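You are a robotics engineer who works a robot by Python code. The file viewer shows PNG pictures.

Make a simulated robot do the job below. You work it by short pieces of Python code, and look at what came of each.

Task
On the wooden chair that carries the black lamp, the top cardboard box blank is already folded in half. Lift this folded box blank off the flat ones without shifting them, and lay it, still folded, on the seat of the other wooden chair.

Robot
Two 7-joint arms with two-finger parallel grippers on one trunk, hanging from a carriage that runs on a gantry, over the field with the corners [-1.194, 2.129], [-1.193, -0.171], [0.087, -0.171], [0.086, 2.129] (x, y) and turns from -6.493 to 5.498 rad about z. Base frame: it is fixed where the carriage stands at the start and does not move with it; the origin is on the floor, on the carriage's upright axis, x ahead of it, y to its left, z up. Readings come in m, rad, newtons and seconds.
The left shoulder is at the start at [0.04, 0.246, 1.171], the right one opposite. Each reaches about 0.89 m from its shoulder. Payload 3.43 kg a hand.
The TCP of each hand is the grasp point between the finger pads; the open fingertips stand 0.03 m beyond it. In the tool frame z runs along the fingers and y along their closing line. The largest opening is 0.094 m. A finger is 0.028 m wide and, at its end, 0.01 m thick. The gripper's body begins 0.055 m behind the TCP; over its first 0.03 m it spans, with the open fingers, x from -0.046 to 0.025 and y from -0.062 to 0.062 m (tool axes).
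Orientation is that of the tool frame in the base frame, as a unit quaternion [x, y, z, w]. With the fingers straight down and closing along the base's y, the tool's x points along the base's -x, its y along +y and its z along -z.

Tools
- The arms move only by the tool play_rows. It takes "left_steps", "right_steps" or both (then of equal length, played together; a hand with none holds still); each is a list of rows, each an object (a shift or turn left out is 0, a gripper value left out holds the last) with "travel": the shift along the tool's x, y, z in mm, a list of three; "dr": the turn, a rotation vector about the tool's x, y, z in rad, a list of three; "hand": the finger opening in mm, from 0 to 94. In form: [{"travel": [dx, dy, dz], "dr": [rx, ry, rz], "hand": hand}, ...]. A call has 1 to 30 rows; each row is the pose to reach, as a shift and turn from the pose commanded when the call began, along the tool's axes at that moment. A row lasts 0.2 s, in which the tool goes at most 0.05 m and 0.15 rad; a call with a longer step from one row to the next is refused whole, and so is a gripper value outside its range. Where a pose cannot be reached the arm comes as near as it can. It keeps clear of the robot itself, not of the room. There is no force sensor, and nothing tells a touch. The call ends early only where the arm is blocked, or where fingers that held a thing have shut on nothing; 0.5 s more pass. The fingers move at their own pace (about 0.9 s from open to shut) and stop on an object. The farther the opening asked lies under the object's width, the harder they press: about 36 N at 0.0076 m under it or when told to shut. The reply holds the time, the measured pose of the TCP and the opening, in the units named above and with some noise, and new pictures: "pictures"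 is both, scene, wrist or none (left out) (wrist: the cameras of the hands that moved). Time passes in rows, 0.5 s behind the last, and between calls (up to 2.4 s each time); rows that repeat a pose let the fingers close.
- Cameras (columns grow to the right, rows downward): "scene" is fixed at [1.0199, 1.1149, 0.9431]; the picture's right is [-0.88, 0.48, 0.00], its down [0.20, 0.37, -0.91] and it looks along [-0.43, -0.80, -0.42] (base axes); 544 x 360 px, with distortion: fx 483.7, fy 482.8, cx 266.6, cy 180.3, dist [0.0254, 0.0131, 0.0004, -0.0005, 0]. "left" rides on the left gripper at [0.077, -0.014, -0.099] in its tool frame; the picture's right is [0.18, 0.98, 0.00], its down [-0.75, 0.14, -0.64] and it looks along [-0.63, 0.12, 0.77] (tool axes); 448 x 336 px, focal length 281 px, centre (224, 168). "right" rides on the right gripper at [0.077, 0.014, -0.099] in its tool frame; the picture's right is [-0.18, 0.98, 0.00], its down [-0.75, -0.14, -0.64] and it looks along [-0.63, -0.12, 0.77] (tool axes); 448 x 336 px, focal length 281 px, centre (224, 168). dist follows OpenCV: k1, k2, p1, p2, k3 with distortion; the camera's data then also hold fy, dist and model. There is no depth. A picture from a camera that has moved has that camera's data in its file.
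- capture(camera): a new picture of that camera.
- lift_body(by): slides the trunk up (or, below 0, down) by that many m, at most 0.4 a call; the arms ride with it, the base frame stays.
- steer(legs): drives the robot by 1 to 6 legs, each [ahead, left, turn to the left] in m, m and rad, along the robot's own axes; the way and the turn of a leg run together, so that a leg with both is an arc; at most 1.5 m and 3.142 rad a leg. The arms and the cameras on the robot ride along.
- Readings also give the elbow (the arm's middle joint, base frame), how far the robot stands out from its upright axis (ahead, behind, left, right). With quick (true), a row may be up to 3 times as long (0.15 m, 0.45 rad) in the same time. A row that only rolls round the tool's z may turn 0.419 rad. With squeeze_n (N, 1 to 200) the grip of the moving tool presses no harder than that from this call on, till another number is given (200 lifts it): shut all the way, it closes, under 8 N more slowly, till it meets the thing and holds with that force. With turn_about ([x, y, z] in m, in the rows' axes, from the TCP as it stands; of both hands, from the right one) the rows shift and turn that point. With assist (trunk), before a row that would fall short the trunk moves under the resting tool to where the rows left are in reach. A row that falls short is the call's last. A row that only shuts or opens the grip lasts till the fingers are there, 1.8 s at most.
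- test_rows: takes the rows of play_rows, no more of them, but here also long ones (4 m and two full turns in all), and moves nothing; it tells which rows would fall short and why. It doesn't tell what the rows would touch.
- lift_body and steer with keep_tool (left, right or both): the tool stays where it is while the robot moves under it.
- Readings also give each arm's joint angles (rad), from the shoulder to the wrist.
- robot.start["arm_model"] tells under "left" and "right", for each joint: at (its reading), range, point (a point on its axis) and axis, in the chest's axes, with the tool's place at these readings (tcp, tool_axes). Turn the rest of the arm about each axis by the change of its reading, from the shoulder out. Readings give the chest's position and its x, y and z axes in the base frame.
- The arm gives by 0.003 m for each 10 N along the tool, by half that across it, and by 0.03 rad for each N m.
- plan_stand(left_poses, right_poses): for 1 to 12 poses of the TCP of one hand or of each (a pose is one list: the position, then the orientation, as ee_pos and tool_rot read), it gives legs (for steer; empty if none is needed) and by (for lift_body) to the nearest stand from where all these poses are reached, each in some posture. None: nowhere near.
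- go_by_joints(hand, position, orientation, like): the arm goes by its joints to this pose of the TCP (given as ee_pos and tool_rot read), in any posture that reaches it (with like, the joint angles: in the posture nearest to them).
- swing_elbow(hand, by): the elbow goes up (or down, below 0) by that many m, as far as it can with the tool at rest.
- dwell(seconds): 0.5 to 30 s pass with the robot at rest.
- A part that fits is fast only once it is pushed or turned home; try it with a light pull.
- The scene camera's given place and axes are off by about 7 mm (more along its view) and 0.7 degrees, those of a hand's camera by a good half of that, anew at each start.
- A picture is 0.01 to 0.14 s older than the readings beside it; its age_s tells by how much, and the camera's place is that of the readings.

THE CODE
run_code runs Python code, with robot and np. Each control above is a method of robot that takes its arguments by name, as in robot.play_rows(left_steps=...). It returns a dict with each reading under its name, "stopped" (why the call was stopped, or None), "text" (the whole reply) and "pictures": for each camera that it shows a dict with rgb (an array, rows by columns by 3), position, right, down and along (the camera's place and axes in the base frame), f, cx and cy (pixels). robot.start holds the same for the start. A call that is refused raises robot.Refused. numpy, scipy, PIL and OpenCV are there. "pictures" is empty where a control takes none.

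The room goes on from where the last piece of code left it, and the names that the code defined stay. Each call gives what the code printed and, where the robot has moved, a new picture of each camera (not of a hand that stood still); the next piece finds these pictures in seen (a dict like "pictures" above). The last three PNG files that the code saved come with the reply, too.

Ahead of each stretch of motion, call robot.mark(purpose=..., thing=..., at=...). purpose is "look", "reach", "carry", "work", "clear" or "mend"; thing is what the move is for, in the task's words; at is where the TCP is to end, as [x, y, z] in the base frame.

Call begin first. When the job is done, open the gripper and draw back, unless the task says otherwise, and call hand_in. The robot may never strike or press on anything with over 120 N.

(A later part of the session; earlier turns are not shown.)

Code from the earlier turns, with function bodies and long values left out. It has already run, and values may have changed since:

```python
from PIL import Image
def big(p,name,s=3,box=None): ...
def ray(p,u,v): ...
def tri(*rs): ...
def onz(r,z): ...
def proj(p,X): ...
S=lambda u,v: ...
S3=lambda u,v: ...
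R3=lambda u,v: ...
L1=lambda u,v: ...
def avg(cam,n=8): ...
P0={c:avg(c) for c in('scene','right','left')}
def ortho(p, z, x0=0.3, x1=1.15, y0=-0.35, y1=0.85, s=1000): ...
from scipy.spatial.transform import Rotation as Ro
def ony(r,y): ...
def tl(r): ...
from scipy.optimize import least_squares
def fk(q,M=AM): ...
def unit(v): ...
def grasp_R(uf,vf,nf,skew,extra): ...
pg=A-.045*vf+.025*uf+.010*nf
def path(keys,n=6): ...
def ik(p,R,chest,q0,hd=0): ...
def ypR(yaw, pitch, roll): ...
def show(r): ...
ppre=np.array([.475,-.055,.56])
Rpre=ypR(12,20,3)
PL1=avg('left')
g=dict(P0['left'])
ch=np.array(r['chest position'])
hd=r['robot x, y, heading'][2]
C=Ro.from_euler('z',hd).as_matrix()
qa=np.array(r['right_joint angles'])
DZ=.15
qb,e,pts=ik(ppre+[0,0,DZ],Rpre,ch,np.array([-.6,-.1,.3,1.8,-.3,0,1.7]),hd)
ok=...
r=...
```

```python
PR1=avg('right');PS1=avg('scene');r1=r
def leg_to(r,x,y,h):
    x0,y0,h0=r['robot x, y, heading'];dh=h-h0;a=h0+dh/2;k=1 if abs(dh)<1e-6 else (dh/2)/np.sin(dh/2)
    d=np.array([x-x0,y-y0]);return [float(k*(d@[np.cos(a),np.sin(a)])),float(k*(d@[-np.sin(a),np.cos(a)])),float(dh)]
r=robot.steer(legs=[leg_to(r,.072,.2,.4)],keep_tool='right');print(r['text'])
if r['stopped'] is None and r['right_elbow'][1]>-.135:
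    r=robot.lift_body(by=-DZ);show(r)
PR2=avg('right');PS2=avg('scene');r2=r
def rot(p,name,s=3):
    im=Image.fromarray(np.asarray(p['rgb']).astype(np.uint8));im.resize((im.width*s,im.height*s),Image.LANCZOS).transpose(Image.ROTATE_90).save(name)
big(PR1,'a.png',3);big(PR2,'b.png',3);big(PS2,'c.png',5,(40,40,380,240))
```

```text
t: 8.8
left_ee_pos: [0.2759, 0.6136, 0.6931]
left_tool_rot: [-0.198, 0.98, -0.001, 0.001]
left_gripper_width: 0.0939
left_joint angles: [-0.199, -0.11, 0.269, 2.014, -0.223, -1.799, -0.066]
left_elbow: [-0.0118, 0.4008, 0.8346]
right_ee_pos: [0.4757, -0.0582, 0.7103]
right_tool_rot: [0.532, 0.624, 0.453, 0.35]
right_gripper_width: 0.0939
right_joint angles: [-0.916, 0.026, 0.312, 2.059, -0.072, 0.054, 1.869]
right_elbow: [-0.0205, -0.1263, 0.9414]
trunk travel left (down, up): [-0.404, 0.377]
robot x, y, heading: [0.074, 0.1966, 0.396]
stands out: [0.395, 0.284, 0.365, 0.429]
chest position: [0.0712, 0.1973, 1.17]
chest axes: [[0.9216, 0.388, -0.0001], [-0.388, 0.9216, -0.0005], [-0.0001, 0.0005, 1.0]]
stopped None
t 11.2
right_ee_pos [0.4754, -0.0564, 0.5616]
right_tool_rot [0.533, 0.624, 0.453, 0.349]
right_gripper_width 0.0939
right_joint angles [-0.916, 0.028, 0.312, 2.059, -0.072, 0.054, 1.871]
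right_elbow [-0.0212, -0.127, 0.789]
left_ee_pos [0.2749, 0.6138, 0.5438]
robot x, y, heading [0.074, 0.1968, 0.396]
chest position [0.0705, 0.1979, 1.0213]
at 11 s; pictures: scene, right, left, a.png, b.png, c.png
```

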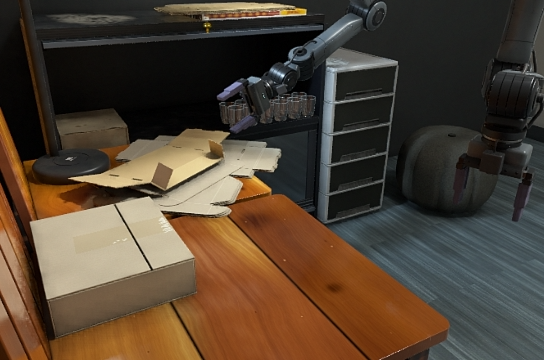

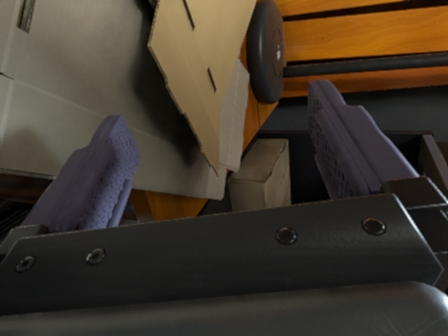

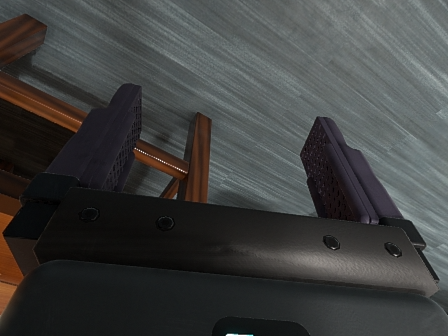

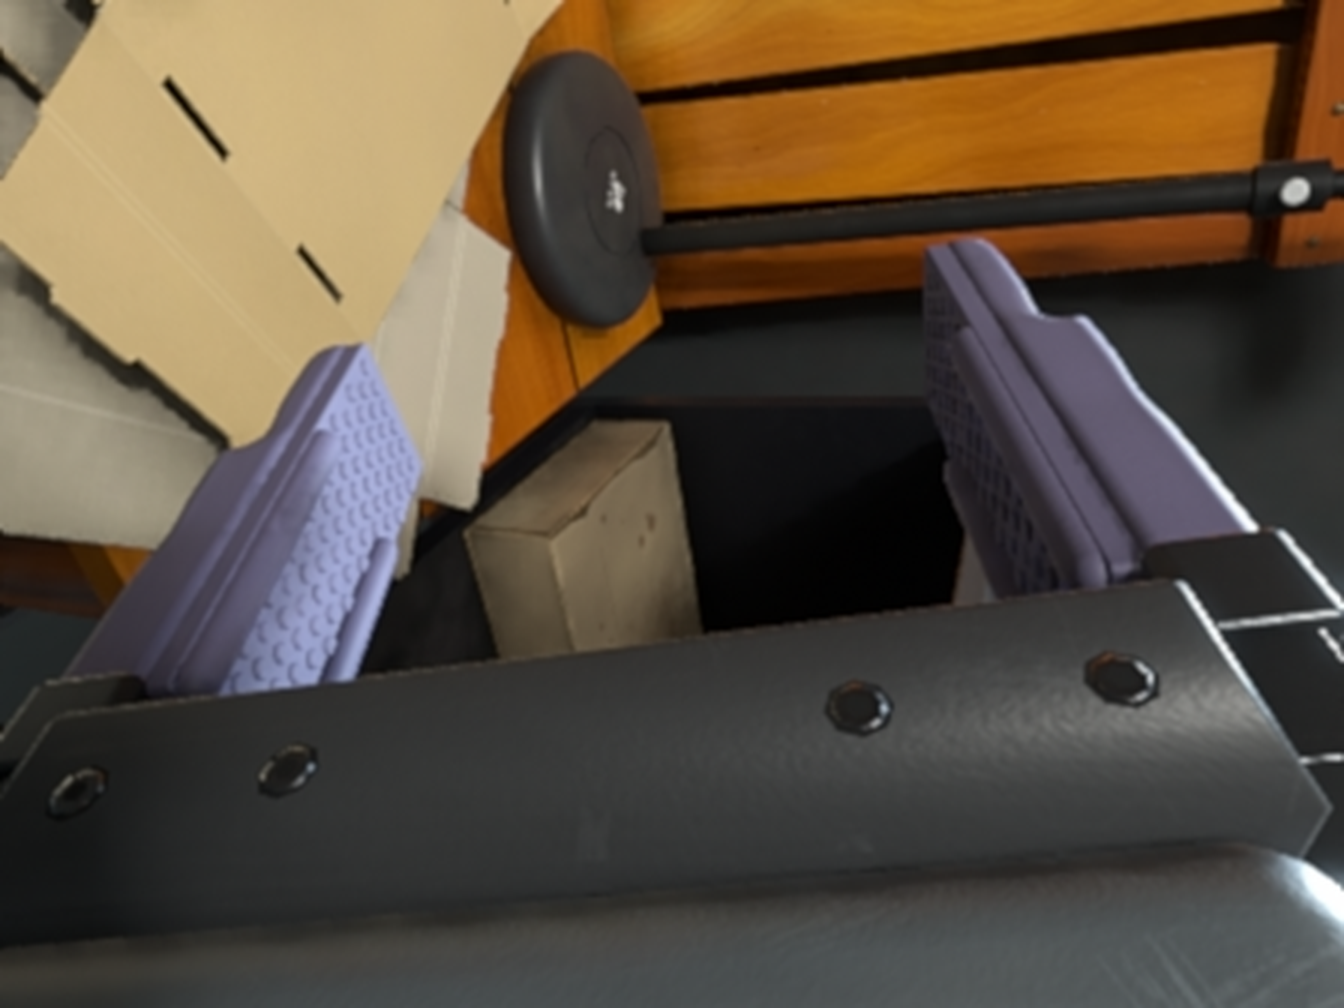

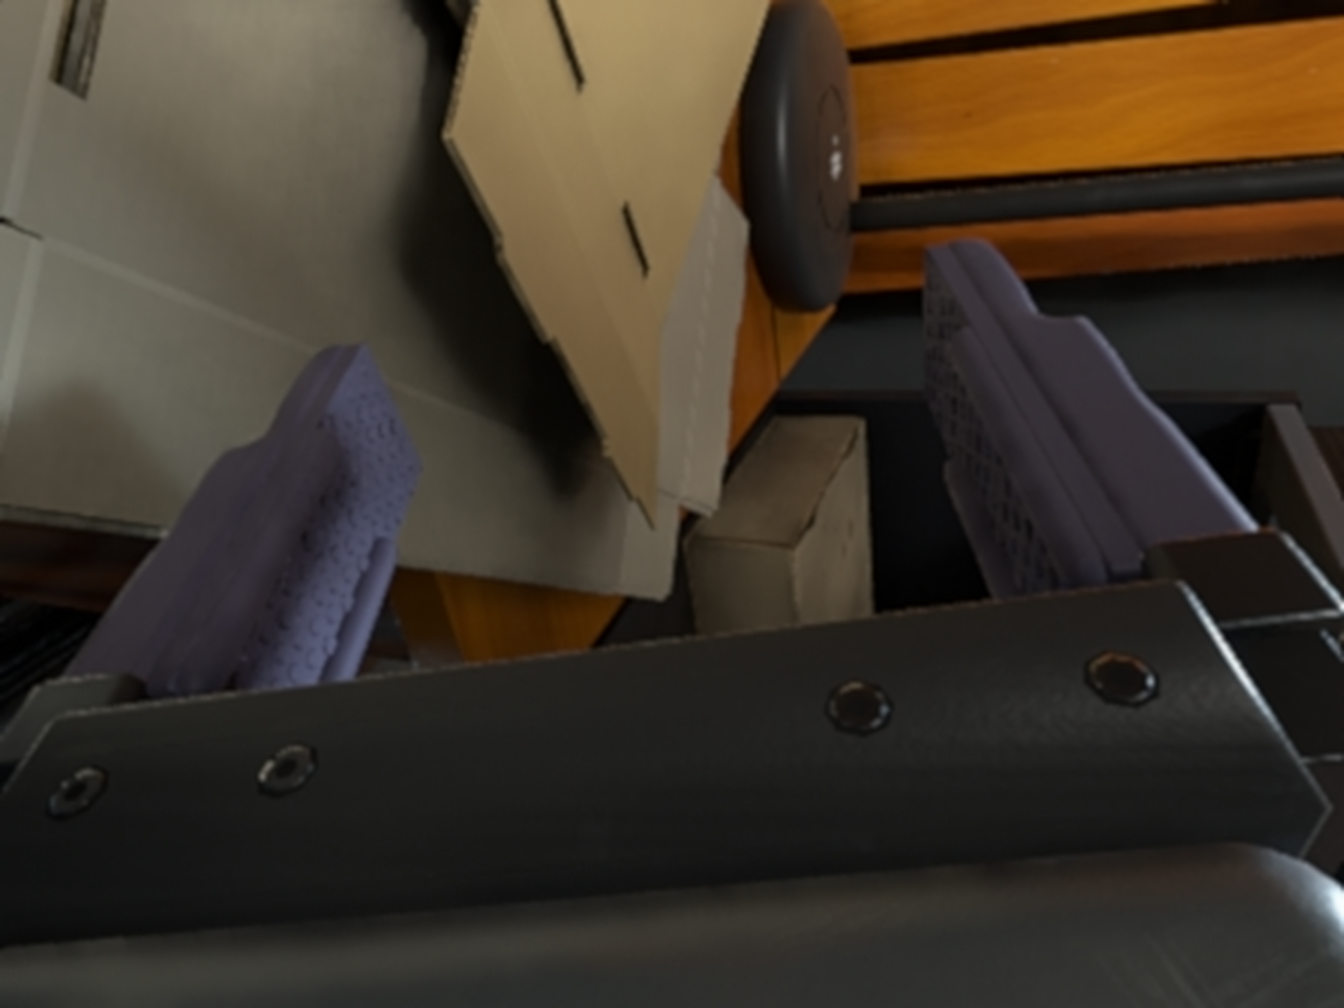

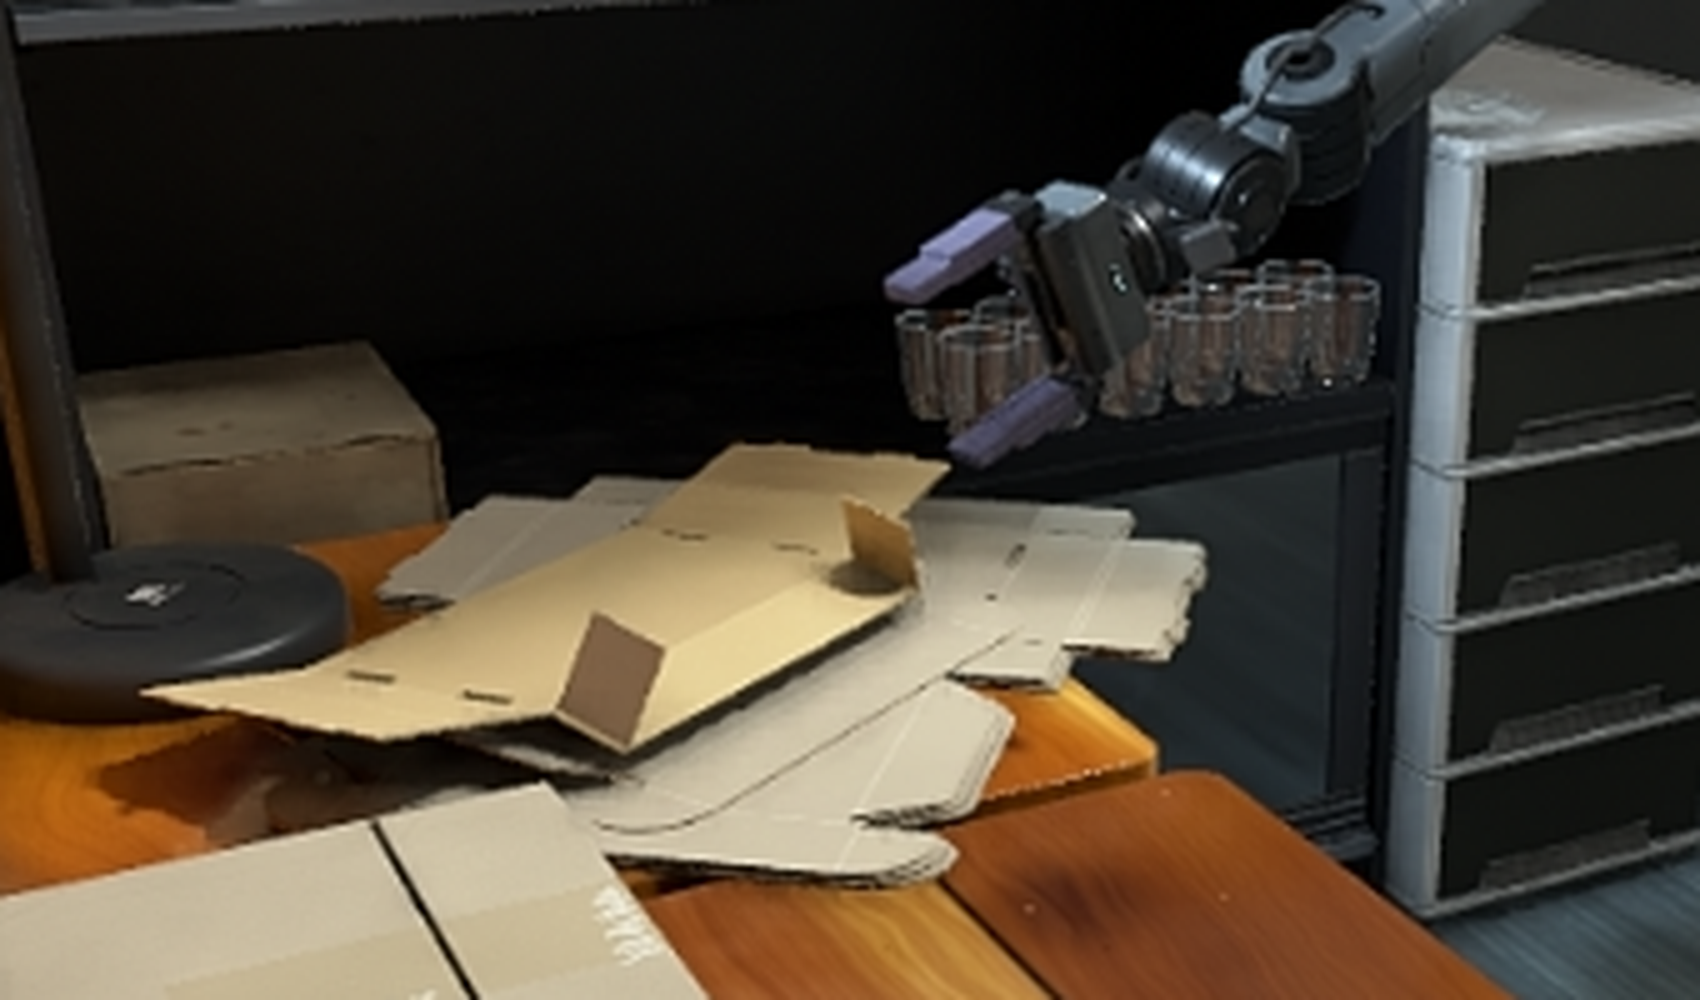

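```python
def gam(p,g=.5):
    q=dict(p);q['rgb']=255*(np.asarray(p['rgb'],float)/255)**g;return q
PR2=avg('right',16)
big(gam(PR2,.4),'a.png',6,(90,0,270,190))
big(gam(P0['left'],.8),'b.png',10,(0,100,100,240))
big(gam(PR1,.6),'c.png',8,(0,0,130,160))
```

```text
at 11 s; pictures: a.png, b.png, c.png
```

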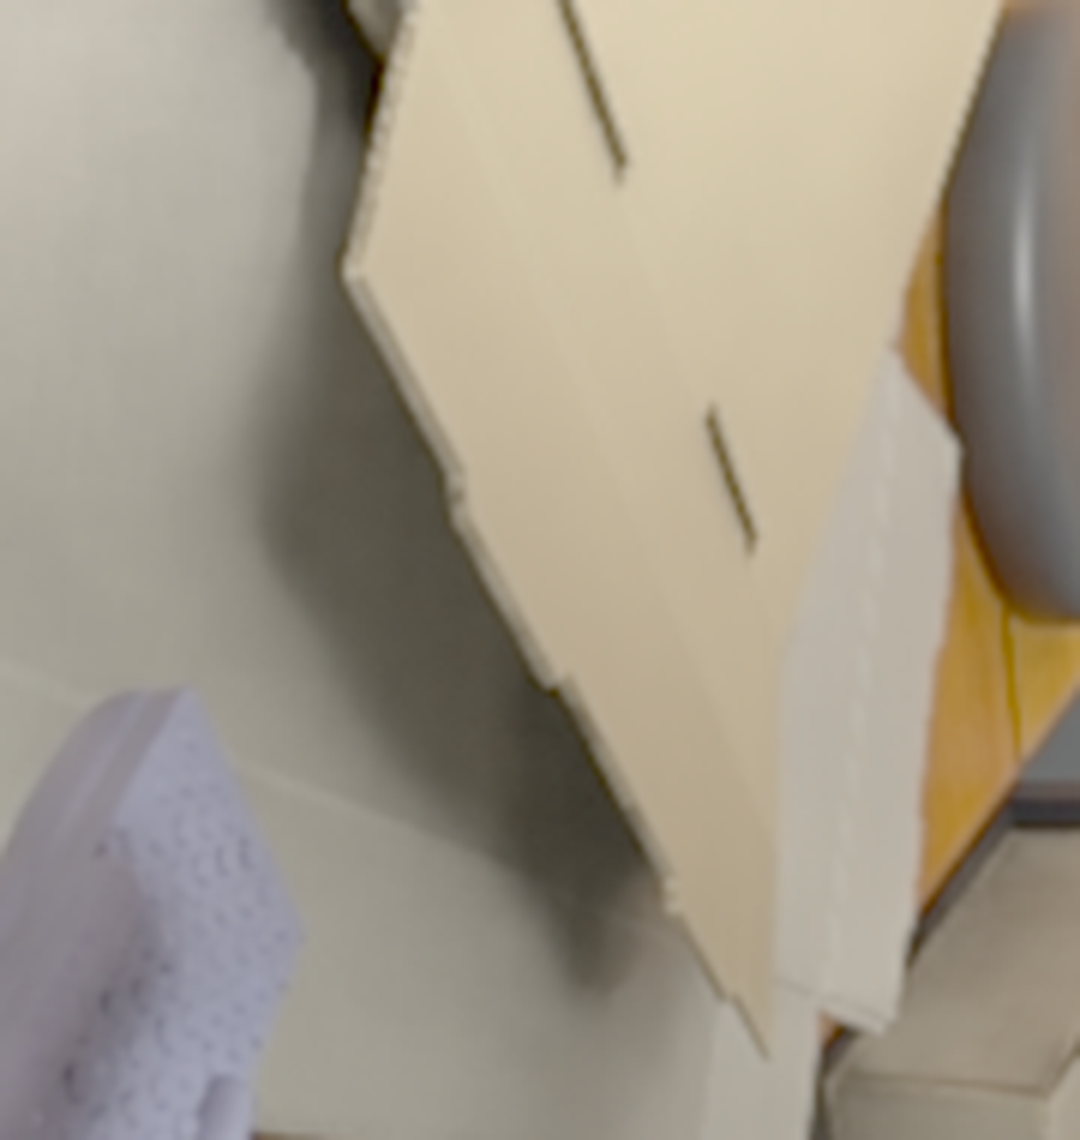

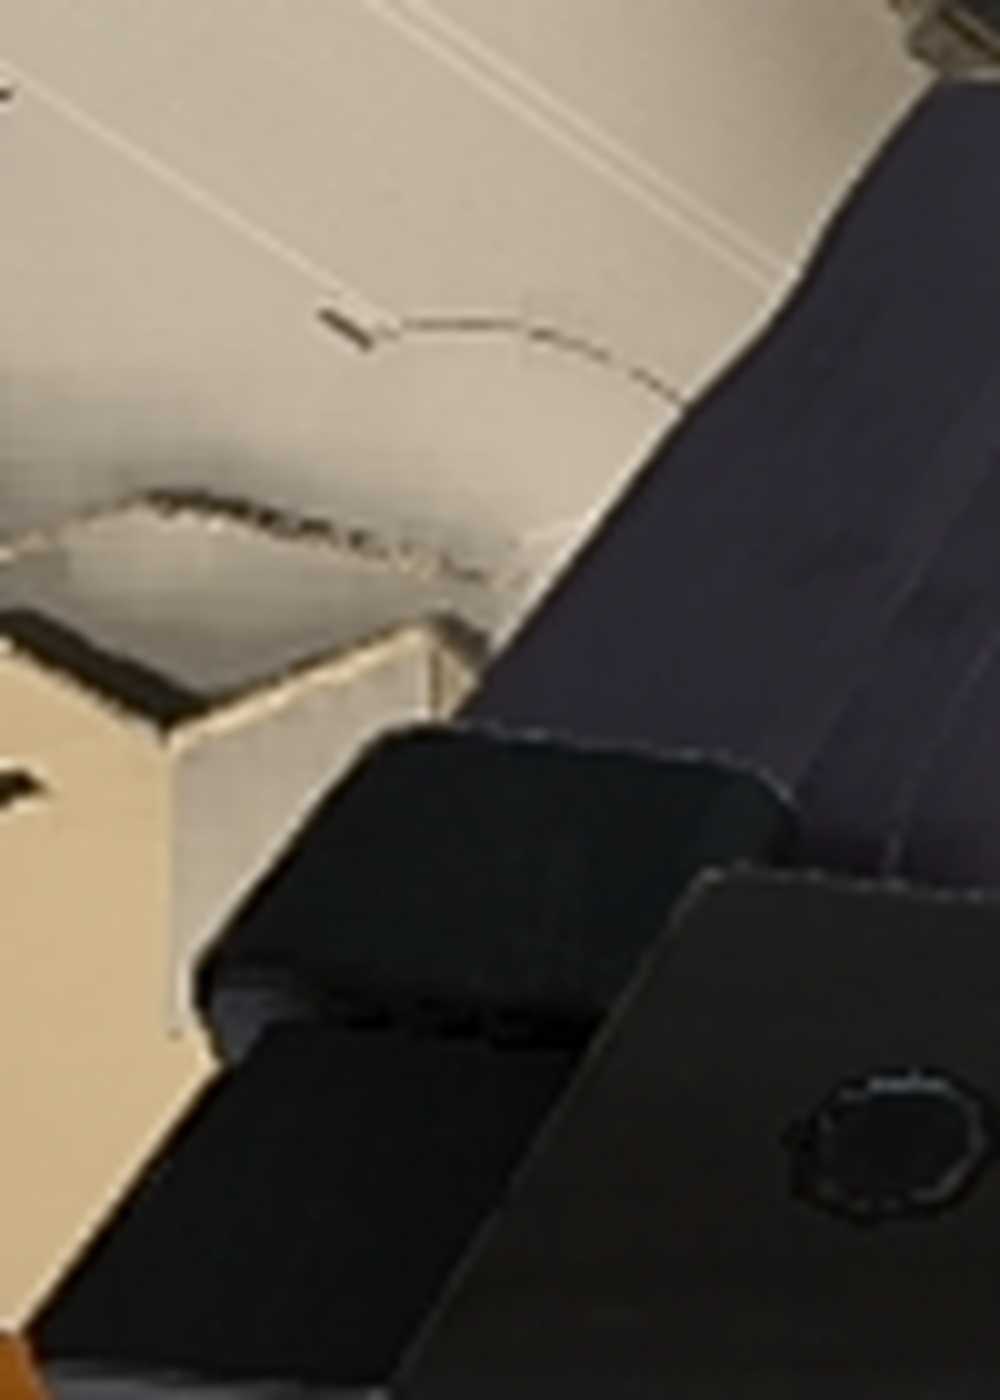

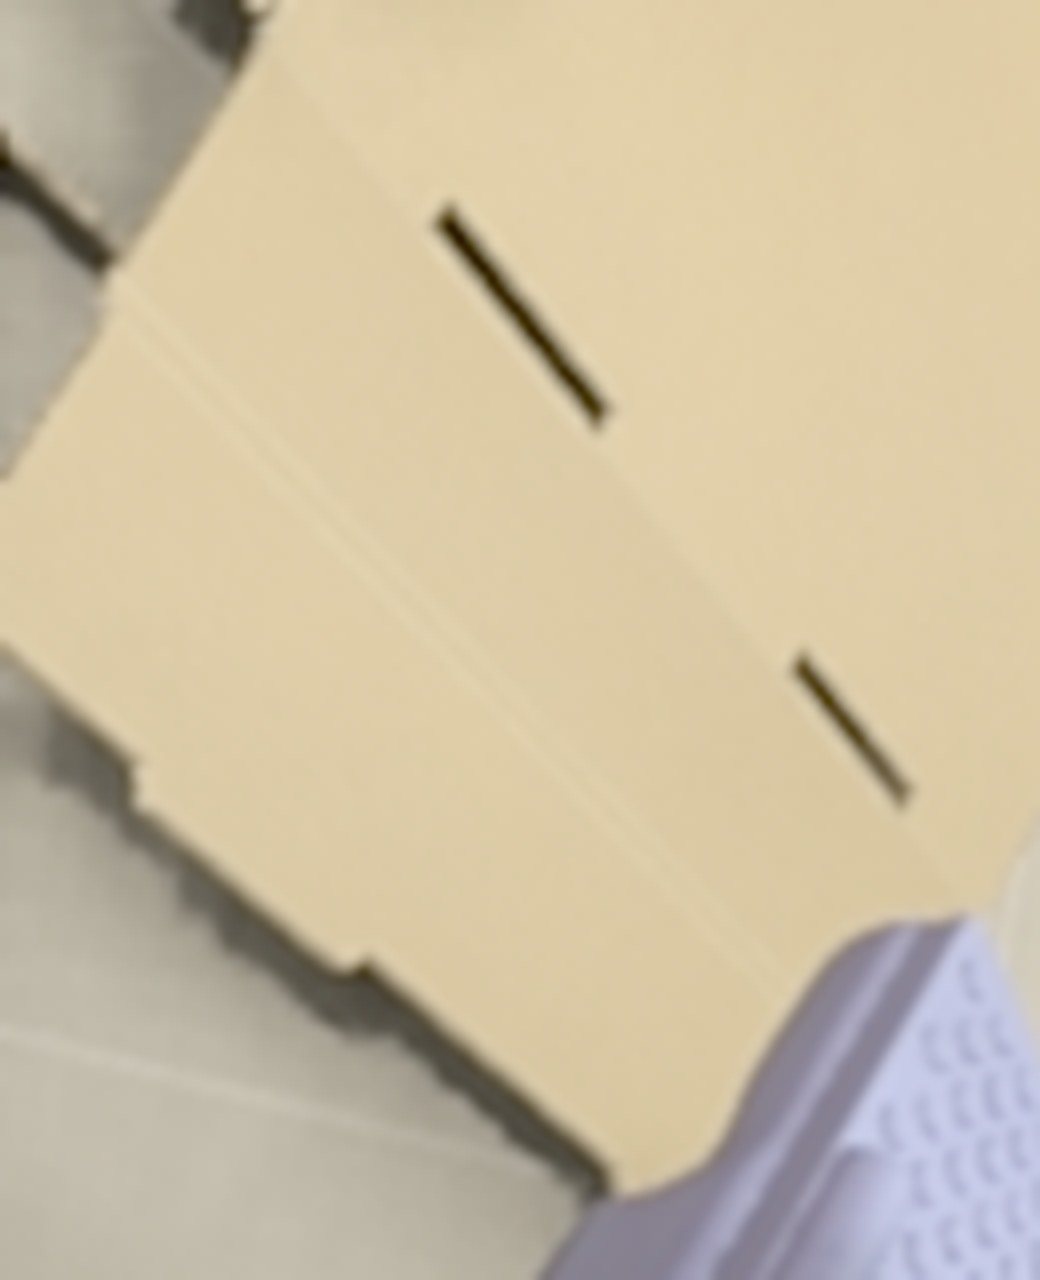

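```python
def cv(o,s): return lambda u,v:(o[0]+u/s-.5,o[1]+v/s-.5)
a7=cv((120,60),7);x3=cv((0,0),3);b8=cv((0,0),8);c6=cv((90,0),6);l10=cv((0,100),10);s9=cv((60,120),9);s6=cv((20,100),6);s5=cv((40,40),5);s8=cv((215,0),8)
V={'r0':(P0['right'],0),'r1':(PR1,0),'r2':(PR2,0),'l0':(P0['left'],1),'l1':(PL1,1),'s':(P0['scene'],2)}
O={'A':{'r0':a7(613,108),'r2':c6(362,272),'s':s9(1530,118)},
'B':{'r0':a7(97,533),'r2':c6(770,1055),'s':s9(1142,82)},
's1a':{'r0':a7(843,459),'r1':b8(443,212)},
's1b':{'r0':a7(731,528),'r1':b8(602,420),'r2':c6(623,175)},
's2a':{'r0':a7(586,625),'r1':b8(797,658),'r2':c6(710,408)},
's2b':{'r0':a7(491,685),'r1':b8(907,800),'r2':c6(754,548)},
'n1':{'r0':a7(520,183),'r1':b8(140,766),'r2':c6(465,468)},
'n2':{'r0':a7(400,285),'r1':b8(368,957),'r2':c6(570,678)},
'dust':{'r0':a7(945,195),'l0':l10(170,508)},
'tabb':{'r0':a7(955,402),'l0':l10(172,748)},
'fw':{'r0':a7(1108,250),'l0':l10(432,625)},
'tabt':{'r0':a7(1083,550),'l0':l10(177,1035),'s':s9(1341,180)},
'fs2':{'r0':a7(1043,18),'l0':l10(345,330),'s':s9(1603,354)},
'fc':{'r0':a7(577,1082),'r1':x3(511,250),'r2':x3(749,225),'s':s9(497,348)},
'fn':{'r0':a7(660,985),'r1':x3(463,212)},
'fc2':{'r1':x3(472,510),'r2':x3(716,512),'s':s9(700,175)},
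'fslot':{'r0':x3(652,99),'r2':x3(70,88)},
'fcut':{'r0':x3(597,66),'r2':x3(42,237)},
'spot1':{'l0':x3(741,550),'l1':x3(141,403),'s':x3(853,658)},
'spot2':{'l1':x3(576,539),'s':x3(995,739)},
'logo':{'r1':x3(615,193),'r2':x3(835,160),'s':s9(95,347)},
}
del O['spot1'],O['spot2'] # highlights, not marks
def adj(p,d):
    q=dict(p);M=np.c_[p['right'],p['down'],p['along']];q['position']=np.array(p['position'])+M@d[:3]
    M=M@Ro.from_rotvec(d[3:6]).as_matrix();q['right'],q['down'],q['along']=M.T;return q
def tp(r,h,v): return np.array(r[h+'_ee_pos'])+Ro.from_quat(r[h+'_tool_rot']).as_matrix()@np.array(v)
known=[(tp(robot.start,'left',(0,.057,.03)),'s',s8(1268,833)),(tp(robot.start,'right',(0,.057,.03)),'s',s8(365,498)),(tp(robot.start,'right',(0,-.047,.03)),'s',s8(210,443)),
 (tp(r2,'right',(.014,.052,.03)),'s',s5(912,297)),(tp(r2,'right',(.014,-.052,.03)),'s',s5(975,460)),
 (tp(r2,'right',(.013,.047,.03)),'r2',x3(927,247)),(tp(r2,'right',(.013,-.047,.03)),'r2',x3(365,347)),(tp(r2,'right',(-.013,-.047,.03)),'r2',x3(422,465))]
names=list(O);X0=np.array([tri(*[ray(V[k][0],*uv) for k,uv in O[n].items()])[0] for n in names])
sig=np.array([[.003]*3+[.005]*3,[.003]*3+[.005]*3,[.005,.005,.008]+[.009]*3])
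def res(x):
    D=x[:18].reshape(3,6);X=x[18:].reshape(-1,3);cams={k:adj(p,D[i]) for k,(p,i) in V.items()};o=[(D/sig).ravel()]
    for n,Xi in zip(names,X):
        for k,uv in O[n].items(): o.append((proj(cams[k],Xi)[0]-uv)/.7)
    for Xk,k,uv in known: o.append((proj(cams[k],Xk)[0]-uv)/(1. if k=='s' else 2.5))
    return np.concatenate(o)
sol=least_squares(res,np.r_[np.zeros(18),X0.ravel()],loss='soft_l1',x_scale=.01)
D=sol.x[:18].reshape(3,6);XX=dict(zip(names,sol.x[18:].reshape(-1,3)));print(D,np.sqrt(np.mean(sol.fun**2)),sol.fun[-16:])
for n,x0 in zip(names,X0): print(n,XX[n],x0)
cams={k:adj(p,D[i]) for k,(p,i) in V.items()}
# edge of the lower half's side flap: planes from each view
pl=[]
for k,a,b in[('r0',a7(925,203),a7(830,270)),('r1',b8(0,130),b8(115,258)),('r2',c6(358,0),c6(388,50)),('l0',l10(145,505),l10(0,560))]:
    o,d1=ray(cams[k],*a);_,d2=ray(cams[k],*b);pl.append((k,o,d1,d2))
    print(k,[(z,round(float(onz((o,unit(d1+d2)),z)@[.864,.503,0]),4),round(float(onz((o,unit(d1+d2)),z)@[-.503,.864,0]),4)) for z in(.465,.475,.485)])
for n in names: print(n,round(XX[n]@[.864,.503,0],4),round(XX[n]@[-.503,.864,0],4),round(XX[n][2],4))
```

```text
[[ 0.0037  0.0009  0.0003  0.0014  0.0032 -0.0005]
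 [-0.0001  0.0016 -0.0014 -0.0015 -0.0008 -0.0022]
 [-0.0005  0.0009 -0.0015  0.0024  0.0096 -0.0008]] 0.47733176005152345 [-0.1696  0.8972 -0.2497 -0.4339  0.2473 -0.5994  0.3627  0.0155  0.6613
  0.0335  0.4237  0.919   1.3234  0.348   1.0452  0.3529]
A [ 0.512  -0.0093  0.5142] [ 0.5173 -0.0132  0.5079]
B [ 0.5867 -0.1373  0.4985] [ 0.5943 -0.1458  0.4907]
s1a [0.6009 0.0183 0.4921] [0.5949 0.0165 0.4961]
s1b [ 0.6176 -0.008   0.4858] [ 0.617  -0.0089  0.4818]
s2a [ 0.6395 -0.045   0.482 ] [ 0.6399 -0.0463  0.4771]
s2b [ 0.6548 -0.072   0.4781] [ 0.6562 -0.0737  0.4725]
n1 [ 0.5231 -0.0291  0.5122] [ 0.522  -0.0298  0.5085]
n2 [ 0.5391 -0.0563  0.5084] [ 0.5392 -0.0575  0.5034]
dust [0.5533 0.0459 0.4811] [0.5565 0.0416 0.4724]
tabb [0.5914 0.042  0.4917] [0.5958 0.0375 0.4827]
fw [0.5707 0.0761 0.4796] [0.5742 0.0725 0.471 ]
tabt [0.6031 0.0615 0.5331] [0.6086 0.0565 0.5269]
fs2 [0.5273 0.0686 0.4687] [0.5317 0.0631 0.462 ]
fc [ 0.8042 -0.0875  0.4683] [ 0.8118 -0.0911  0.4618]
fn [ 0.7782 -0.0585  0.462 ] [ 0.7816 -0.0614  0.4553]
fc2 [ 0.7111 -0.2078  0.4653] [ 0.7199 -0.2142  0.4571]
fslot [0.4792 0.0078 0.4682] [0.4773 0.0064 0.4667]
fcut [ 0.4624 -0.0118  0.4708] [ 0.4614 -0.013   0.4672]
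logo [ 0.9087 -0.0763  0.4903] [ 0.9175 -0.0778  0.4847]
r0 [(0.465, 0.5054, -0.2578), (0.475, 0.5013, -0.2554), (0.485, 0.4973, -0.2529)]
r1 [(0.465, 0.5084, -0.2655), (0.475, 0.5022, -0.263), (0.485, 0.4961, -0.2604)]
r2 [(0.465, 0.5217, -0.2863), (0.475, 0.5085, -0.2799), (0.485, 0.4953, -0.2735)]
l0 [(0.465, 0.5065, -0.2738), (0.475, 0.5026, -0.2621), (0.485, 0.4988, -0.2505)]
A 0.4377 -0.2656 0.5142
B 0.4378 -0.4138 0.4985
s1a 0.5284 -0.2864 0.4921
s1b 0.5296 -0.3175 0.4858
s2a 0.5299 -0.3605 0.482
s2b 0.5296 -0.3916 0.4781
n1 0.4373 -0.2883 0.5122
n2 0.4374 -0.3198 0.5084
dust 0.5011 -0.2387 0.4811
tabb 0.5321 -0.2612 0.4917
fw 0.5313 -0.2213 0.4796
tabt 0.552 -0.2502 0.5331
fs2 0.4901 -0.206 0.4687
fc 0.6508 -0.4801 0.4683
fn 0.643 -0.442 0.462
fc2 0.5099 -0.5372 0.4653
fslot 0.4179 -0.2343 0.4682
fcut 0.3936 -0.2428 0.4708
logo 0.7468 -0.523 0.4903
at 11 s; pictures: none, as the robot has not moved
```

```python
from scipy.interpolate import PchipInterpolator
def pose(r): return np.array(r['right_ee_pos']),Ro.from_quat(r['right_tool_rot']).as_matrix()
def rows_from(base,poses,hand=None):
    p,R=base;out=[]
    for i,(a,b) in enumerate(poses):
        d={'travel':[float(v) for v in R.T@(a-p)*1000],'dr':[float(v) for v in Ro.from_matrix(R.T@b).as_rotvec()]}
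        if hand is not None: d['hand']=float(hand[i] if hasattr(hand,'__len__') else hand)
        out.append(d)
    return out
def spline(keys,ts):
    R0=keys[0][1];Y=np.array([np.r_[p,Ro.from_matrix(R@R0.T).as_rotvec()] for p,R in keys])
    f=PchipInterpolator(np.r_[ts[0]-1,ts,ts[-1]+1],np.vstack([Y[0],Y,Y[-1]]))
    return [(y[:3],Ro.from_rotvec(y[3:]).as_matrix()@R0) for y in f(np.arange(1,ts[-1]+1))]
pts=np.array([XX[n] for n in('A','B','n1','n2','s1b','s2a','s2b')]);c=pts.mean(0);nf=np.linalg.svd(pts-c)[2][2];nf*=np.sign(nf[2])
vf=XX['A']-XX['B'];vf=unit(vf-nf*(vf@nf));uf=np.cross(vf,nf);print(uf,vf,nf)
Rg=Ro.from_rotvec(np.radians(2.3)*np.array([-.503,.864,0])).as_matrix()@grasp_R(uf,vf,nf,10,0)
pflap=XX['A']-.042*vf+.024*uf-.001*nf
pg=pflap+[0,0,.011];print(pg,Rg)
ent=pg-.062*Rg[:,2]
ps=spline([pose(r),(ent,Rg),(pg,Rg)],[0,7,13])
def lowest(p,R,w):
    q=[(x,-.05,-.055) for x in(-.046,.025)]+[(x,-w/2-.01,.03) for x in(-.014,.014)]+[(-.014,-w/2-.015,.01)]
    return np.array([(p+R@np.array(v))[2] for v in q])
for p,R in ps:
    tip=p+R@[.014,-.019,.03];print(p,lowest(p,R,.038).min().round(4),lowest(p,R,.094).min().round(4),'tip along,over flap',((tip-XX['A'])@uf).round(4),((tip-XX['A'])@nf).round(4))
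rows=rows_from(pose(r),ps,38);print(robot.test_rows(right_steps=rows)['text'])
```

```text
[ 0.8264  0.5111 -0.2364] [-0.501   0.859   0.1057] [0.257  0.0311 0.9659]
[ 0.5527 -0.0332  0.5141] [[-0.3478  0.2904  0.8915]
 [ 0.9359  0.0505  0.3487]
 [ 0.0562  0.9556 -0.2893]]
[ 0.476  -0.0564  0.5604] 0.5222 0.496 tip along,over flap -0.0333 0.0126
[ 0.4778 -0.0563  0.5572] 0.5191 0.4928 tip along,over flap -0.031 0.0102
[ 0.4806 -0.0561  0.5525] 0.5147 0.4882 tip along,over flap -0.0276 0.0066
[ 0.4841 -0.0559  0.5471] 0.5095 0.4829 tip along,over flap -0.0233 0.0025
[ 0.4882 -0.0556  0.5415] 0.5041 0.4774 tip along,over flap -0.0185 -0.0017
[ 0.4927 -0.0552  0.5363] 0.499 0.4723 tip along,over flap -0.0134 -0.0054
[ 0.4974 -0.0548  0.5321] 0.4949 0.4681 tip along,over flap -0.0083 -0.0082
[ 0.5048 -0.0529  0.5283] 0.4912 0.4644 tip along,over flap -0.0004 -0.0098
[ 0.5159 -0.0488  0.5243] 0.4872 0.4604 tip along,over flap 0.0119 -0.0107
[ 0.5286 -0.0437  0.5205] 0.4833 0.4566 tip along,over flap 0.0259 -0.011
[ 0.5404 -0.0386  0.5172] 0.4801 0.4533 tip along,over flap 0.039 -0.0109
[ 0.5492 -0.0347  0.515 ] 0.4778 0.4511 tip along,over flap 0.0488 -0.0107
[ 0.5527 -0.0332  0.5141] 0.477 0.4502 tip along,over flap 0.0526 -0.0106
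every row is in reach
at 11 s; pictures: scene
```

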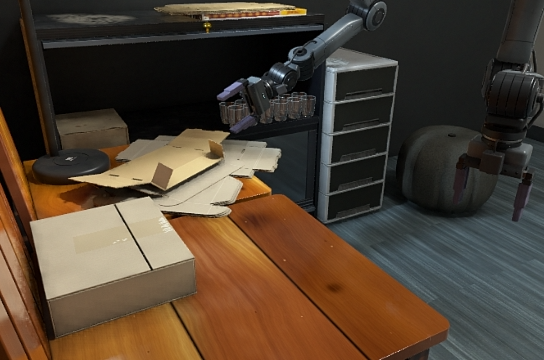

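```python
robot.mark(purpose='reach',thing='folded box blank',at=[float(v) for v in pg])
r=robot.play_rows(right_steps=rows);show(r);r3=r
PR3=avg('right');PS3=avg('scene')
big(gam(PR3,.5),'a.png',3);big(PS3,'b.png',5,(40,40,380,240))
```

```text
stopped None
t 14.2
right_ee_pos [0.5524, -0.0357, 0.5145]
right_tool_rot [0.474, 0.649, 0.501, 0.321]
right_gripper_width 0.0377
right_joint angles [-0.653, 0.188, 0.279, 1.758, -0.173, 0.161, 1.885]
right_elbow [0.065, -0.1497, 0.7379]
left_ee_pos [0.2742, 0.6146, 0.5436]
robot x, y, heading [0.074, 0.1968, 0.396]
chest position [0.0704, 0.1979, 1.0213]
at 14 s; pictures: scene, right, a.png, b.png
```

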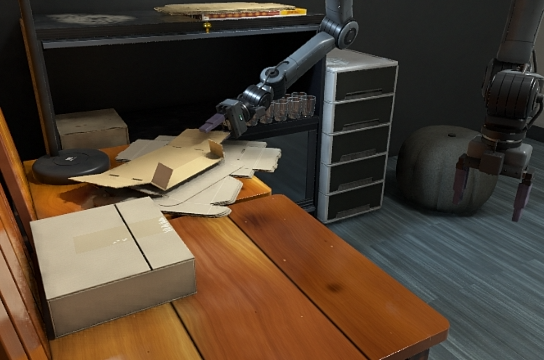

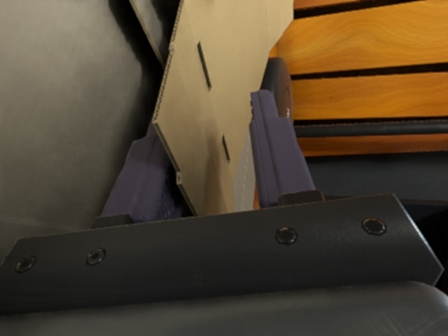

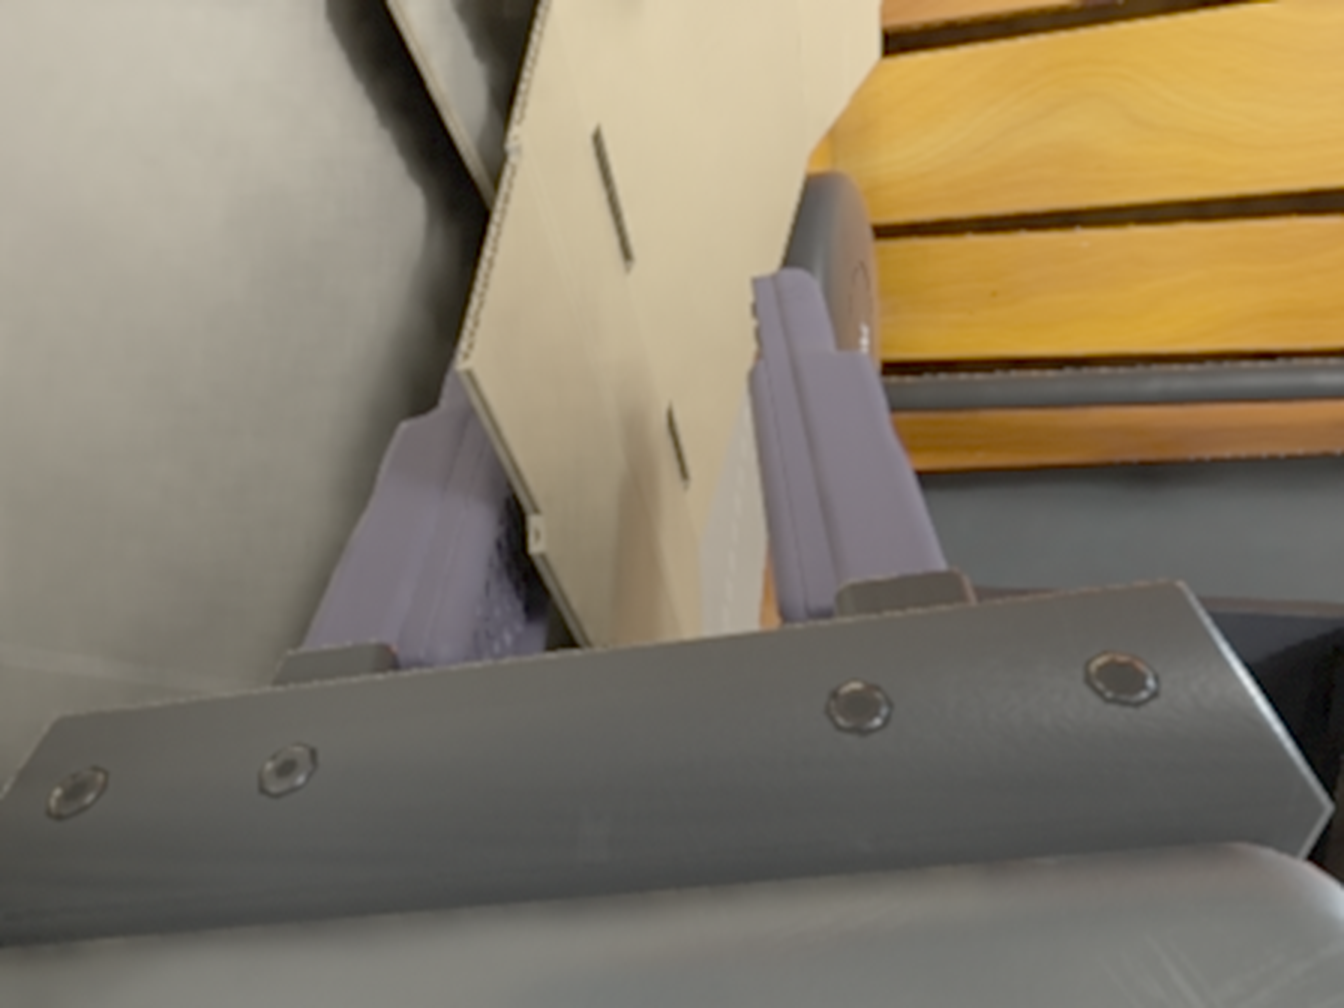

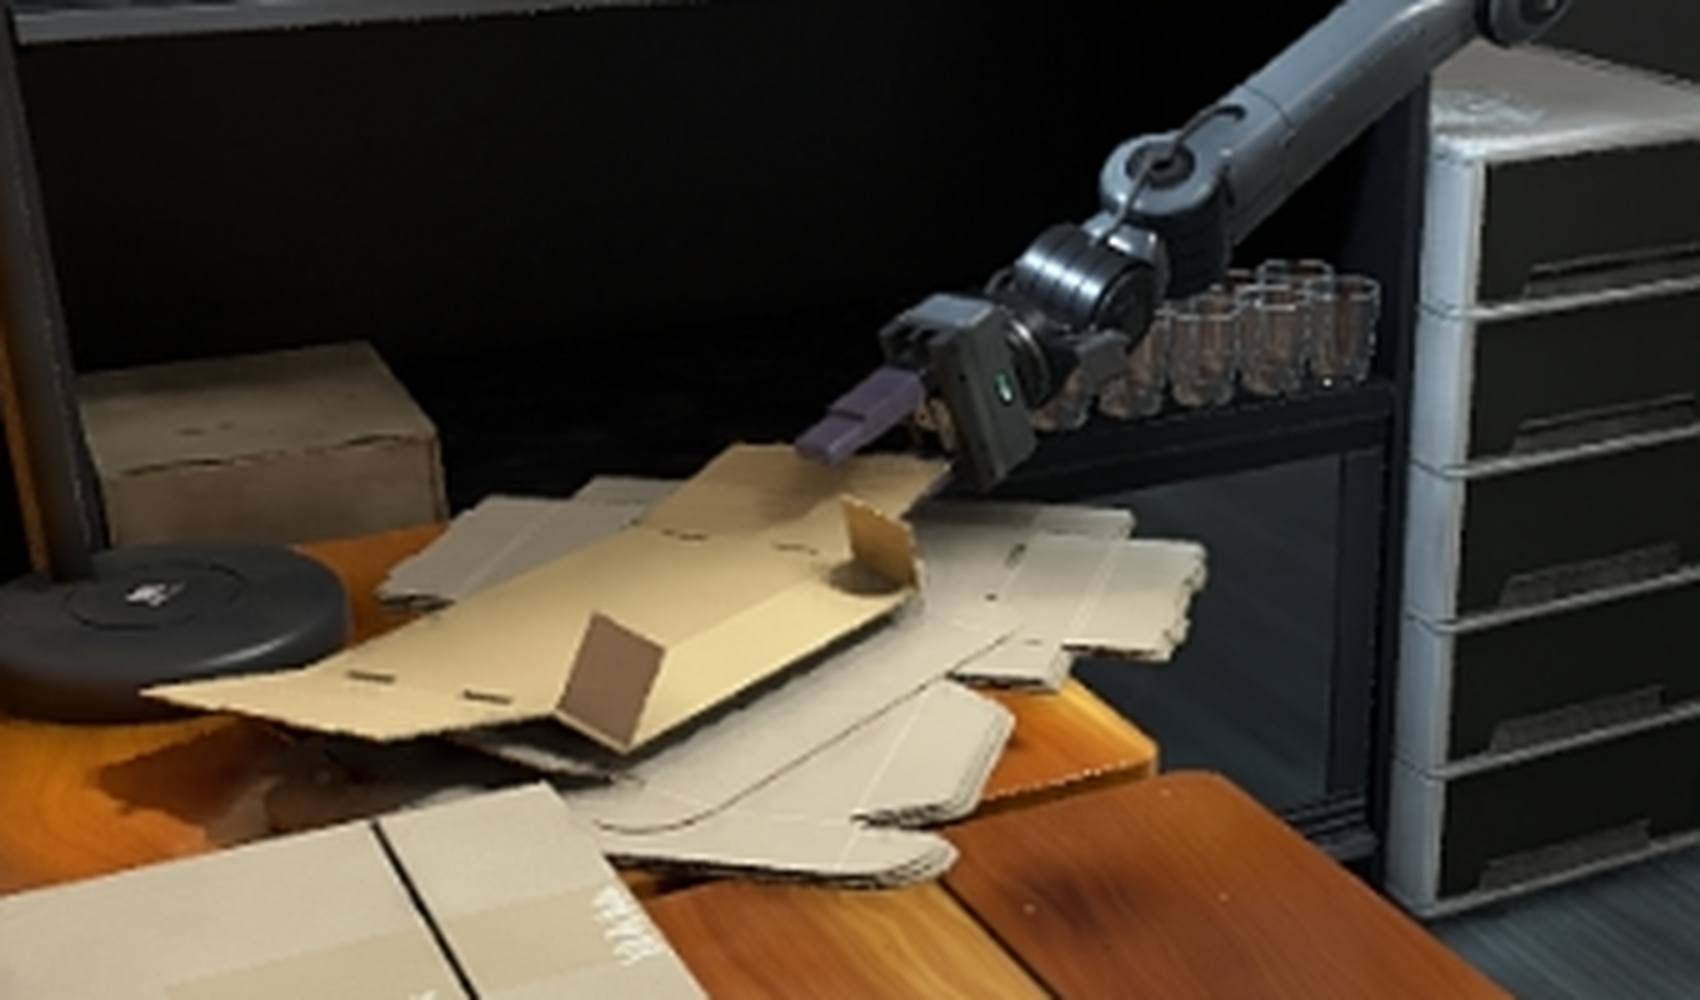

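```python
r=robot.play_rows(right_steps=[{'hand':0}]);show(r);r4=r
PR4=avg('right');PS4=avg('scene')
big(gam(PR4,.5),'a.png',3);big(PS4,'b.png',5,(40,40,380,240))
```

```text
stopped None
t 15.1
right_ee_pos [0.5522, -0.0357, 0.5143]
right_tool_rot [0.474, 0.649, 0.501, 0.321]
right_gripper_width 0.0051
right_joint angles [-0.654, 0.188, 0.279, 1.758, -0.173, 0.161, 1.885]
right_elbow [0.065, -0.1497, 0.7379]
left_ee_pos [0.2744, 0.6146, 0.5436]
robot x, y, heading [0.074, 0.1968, 0.396]
chest position [0.0705, 0.1979, 1.0213]
at 15 s; pictures: scene, right, a.png, b.png
```

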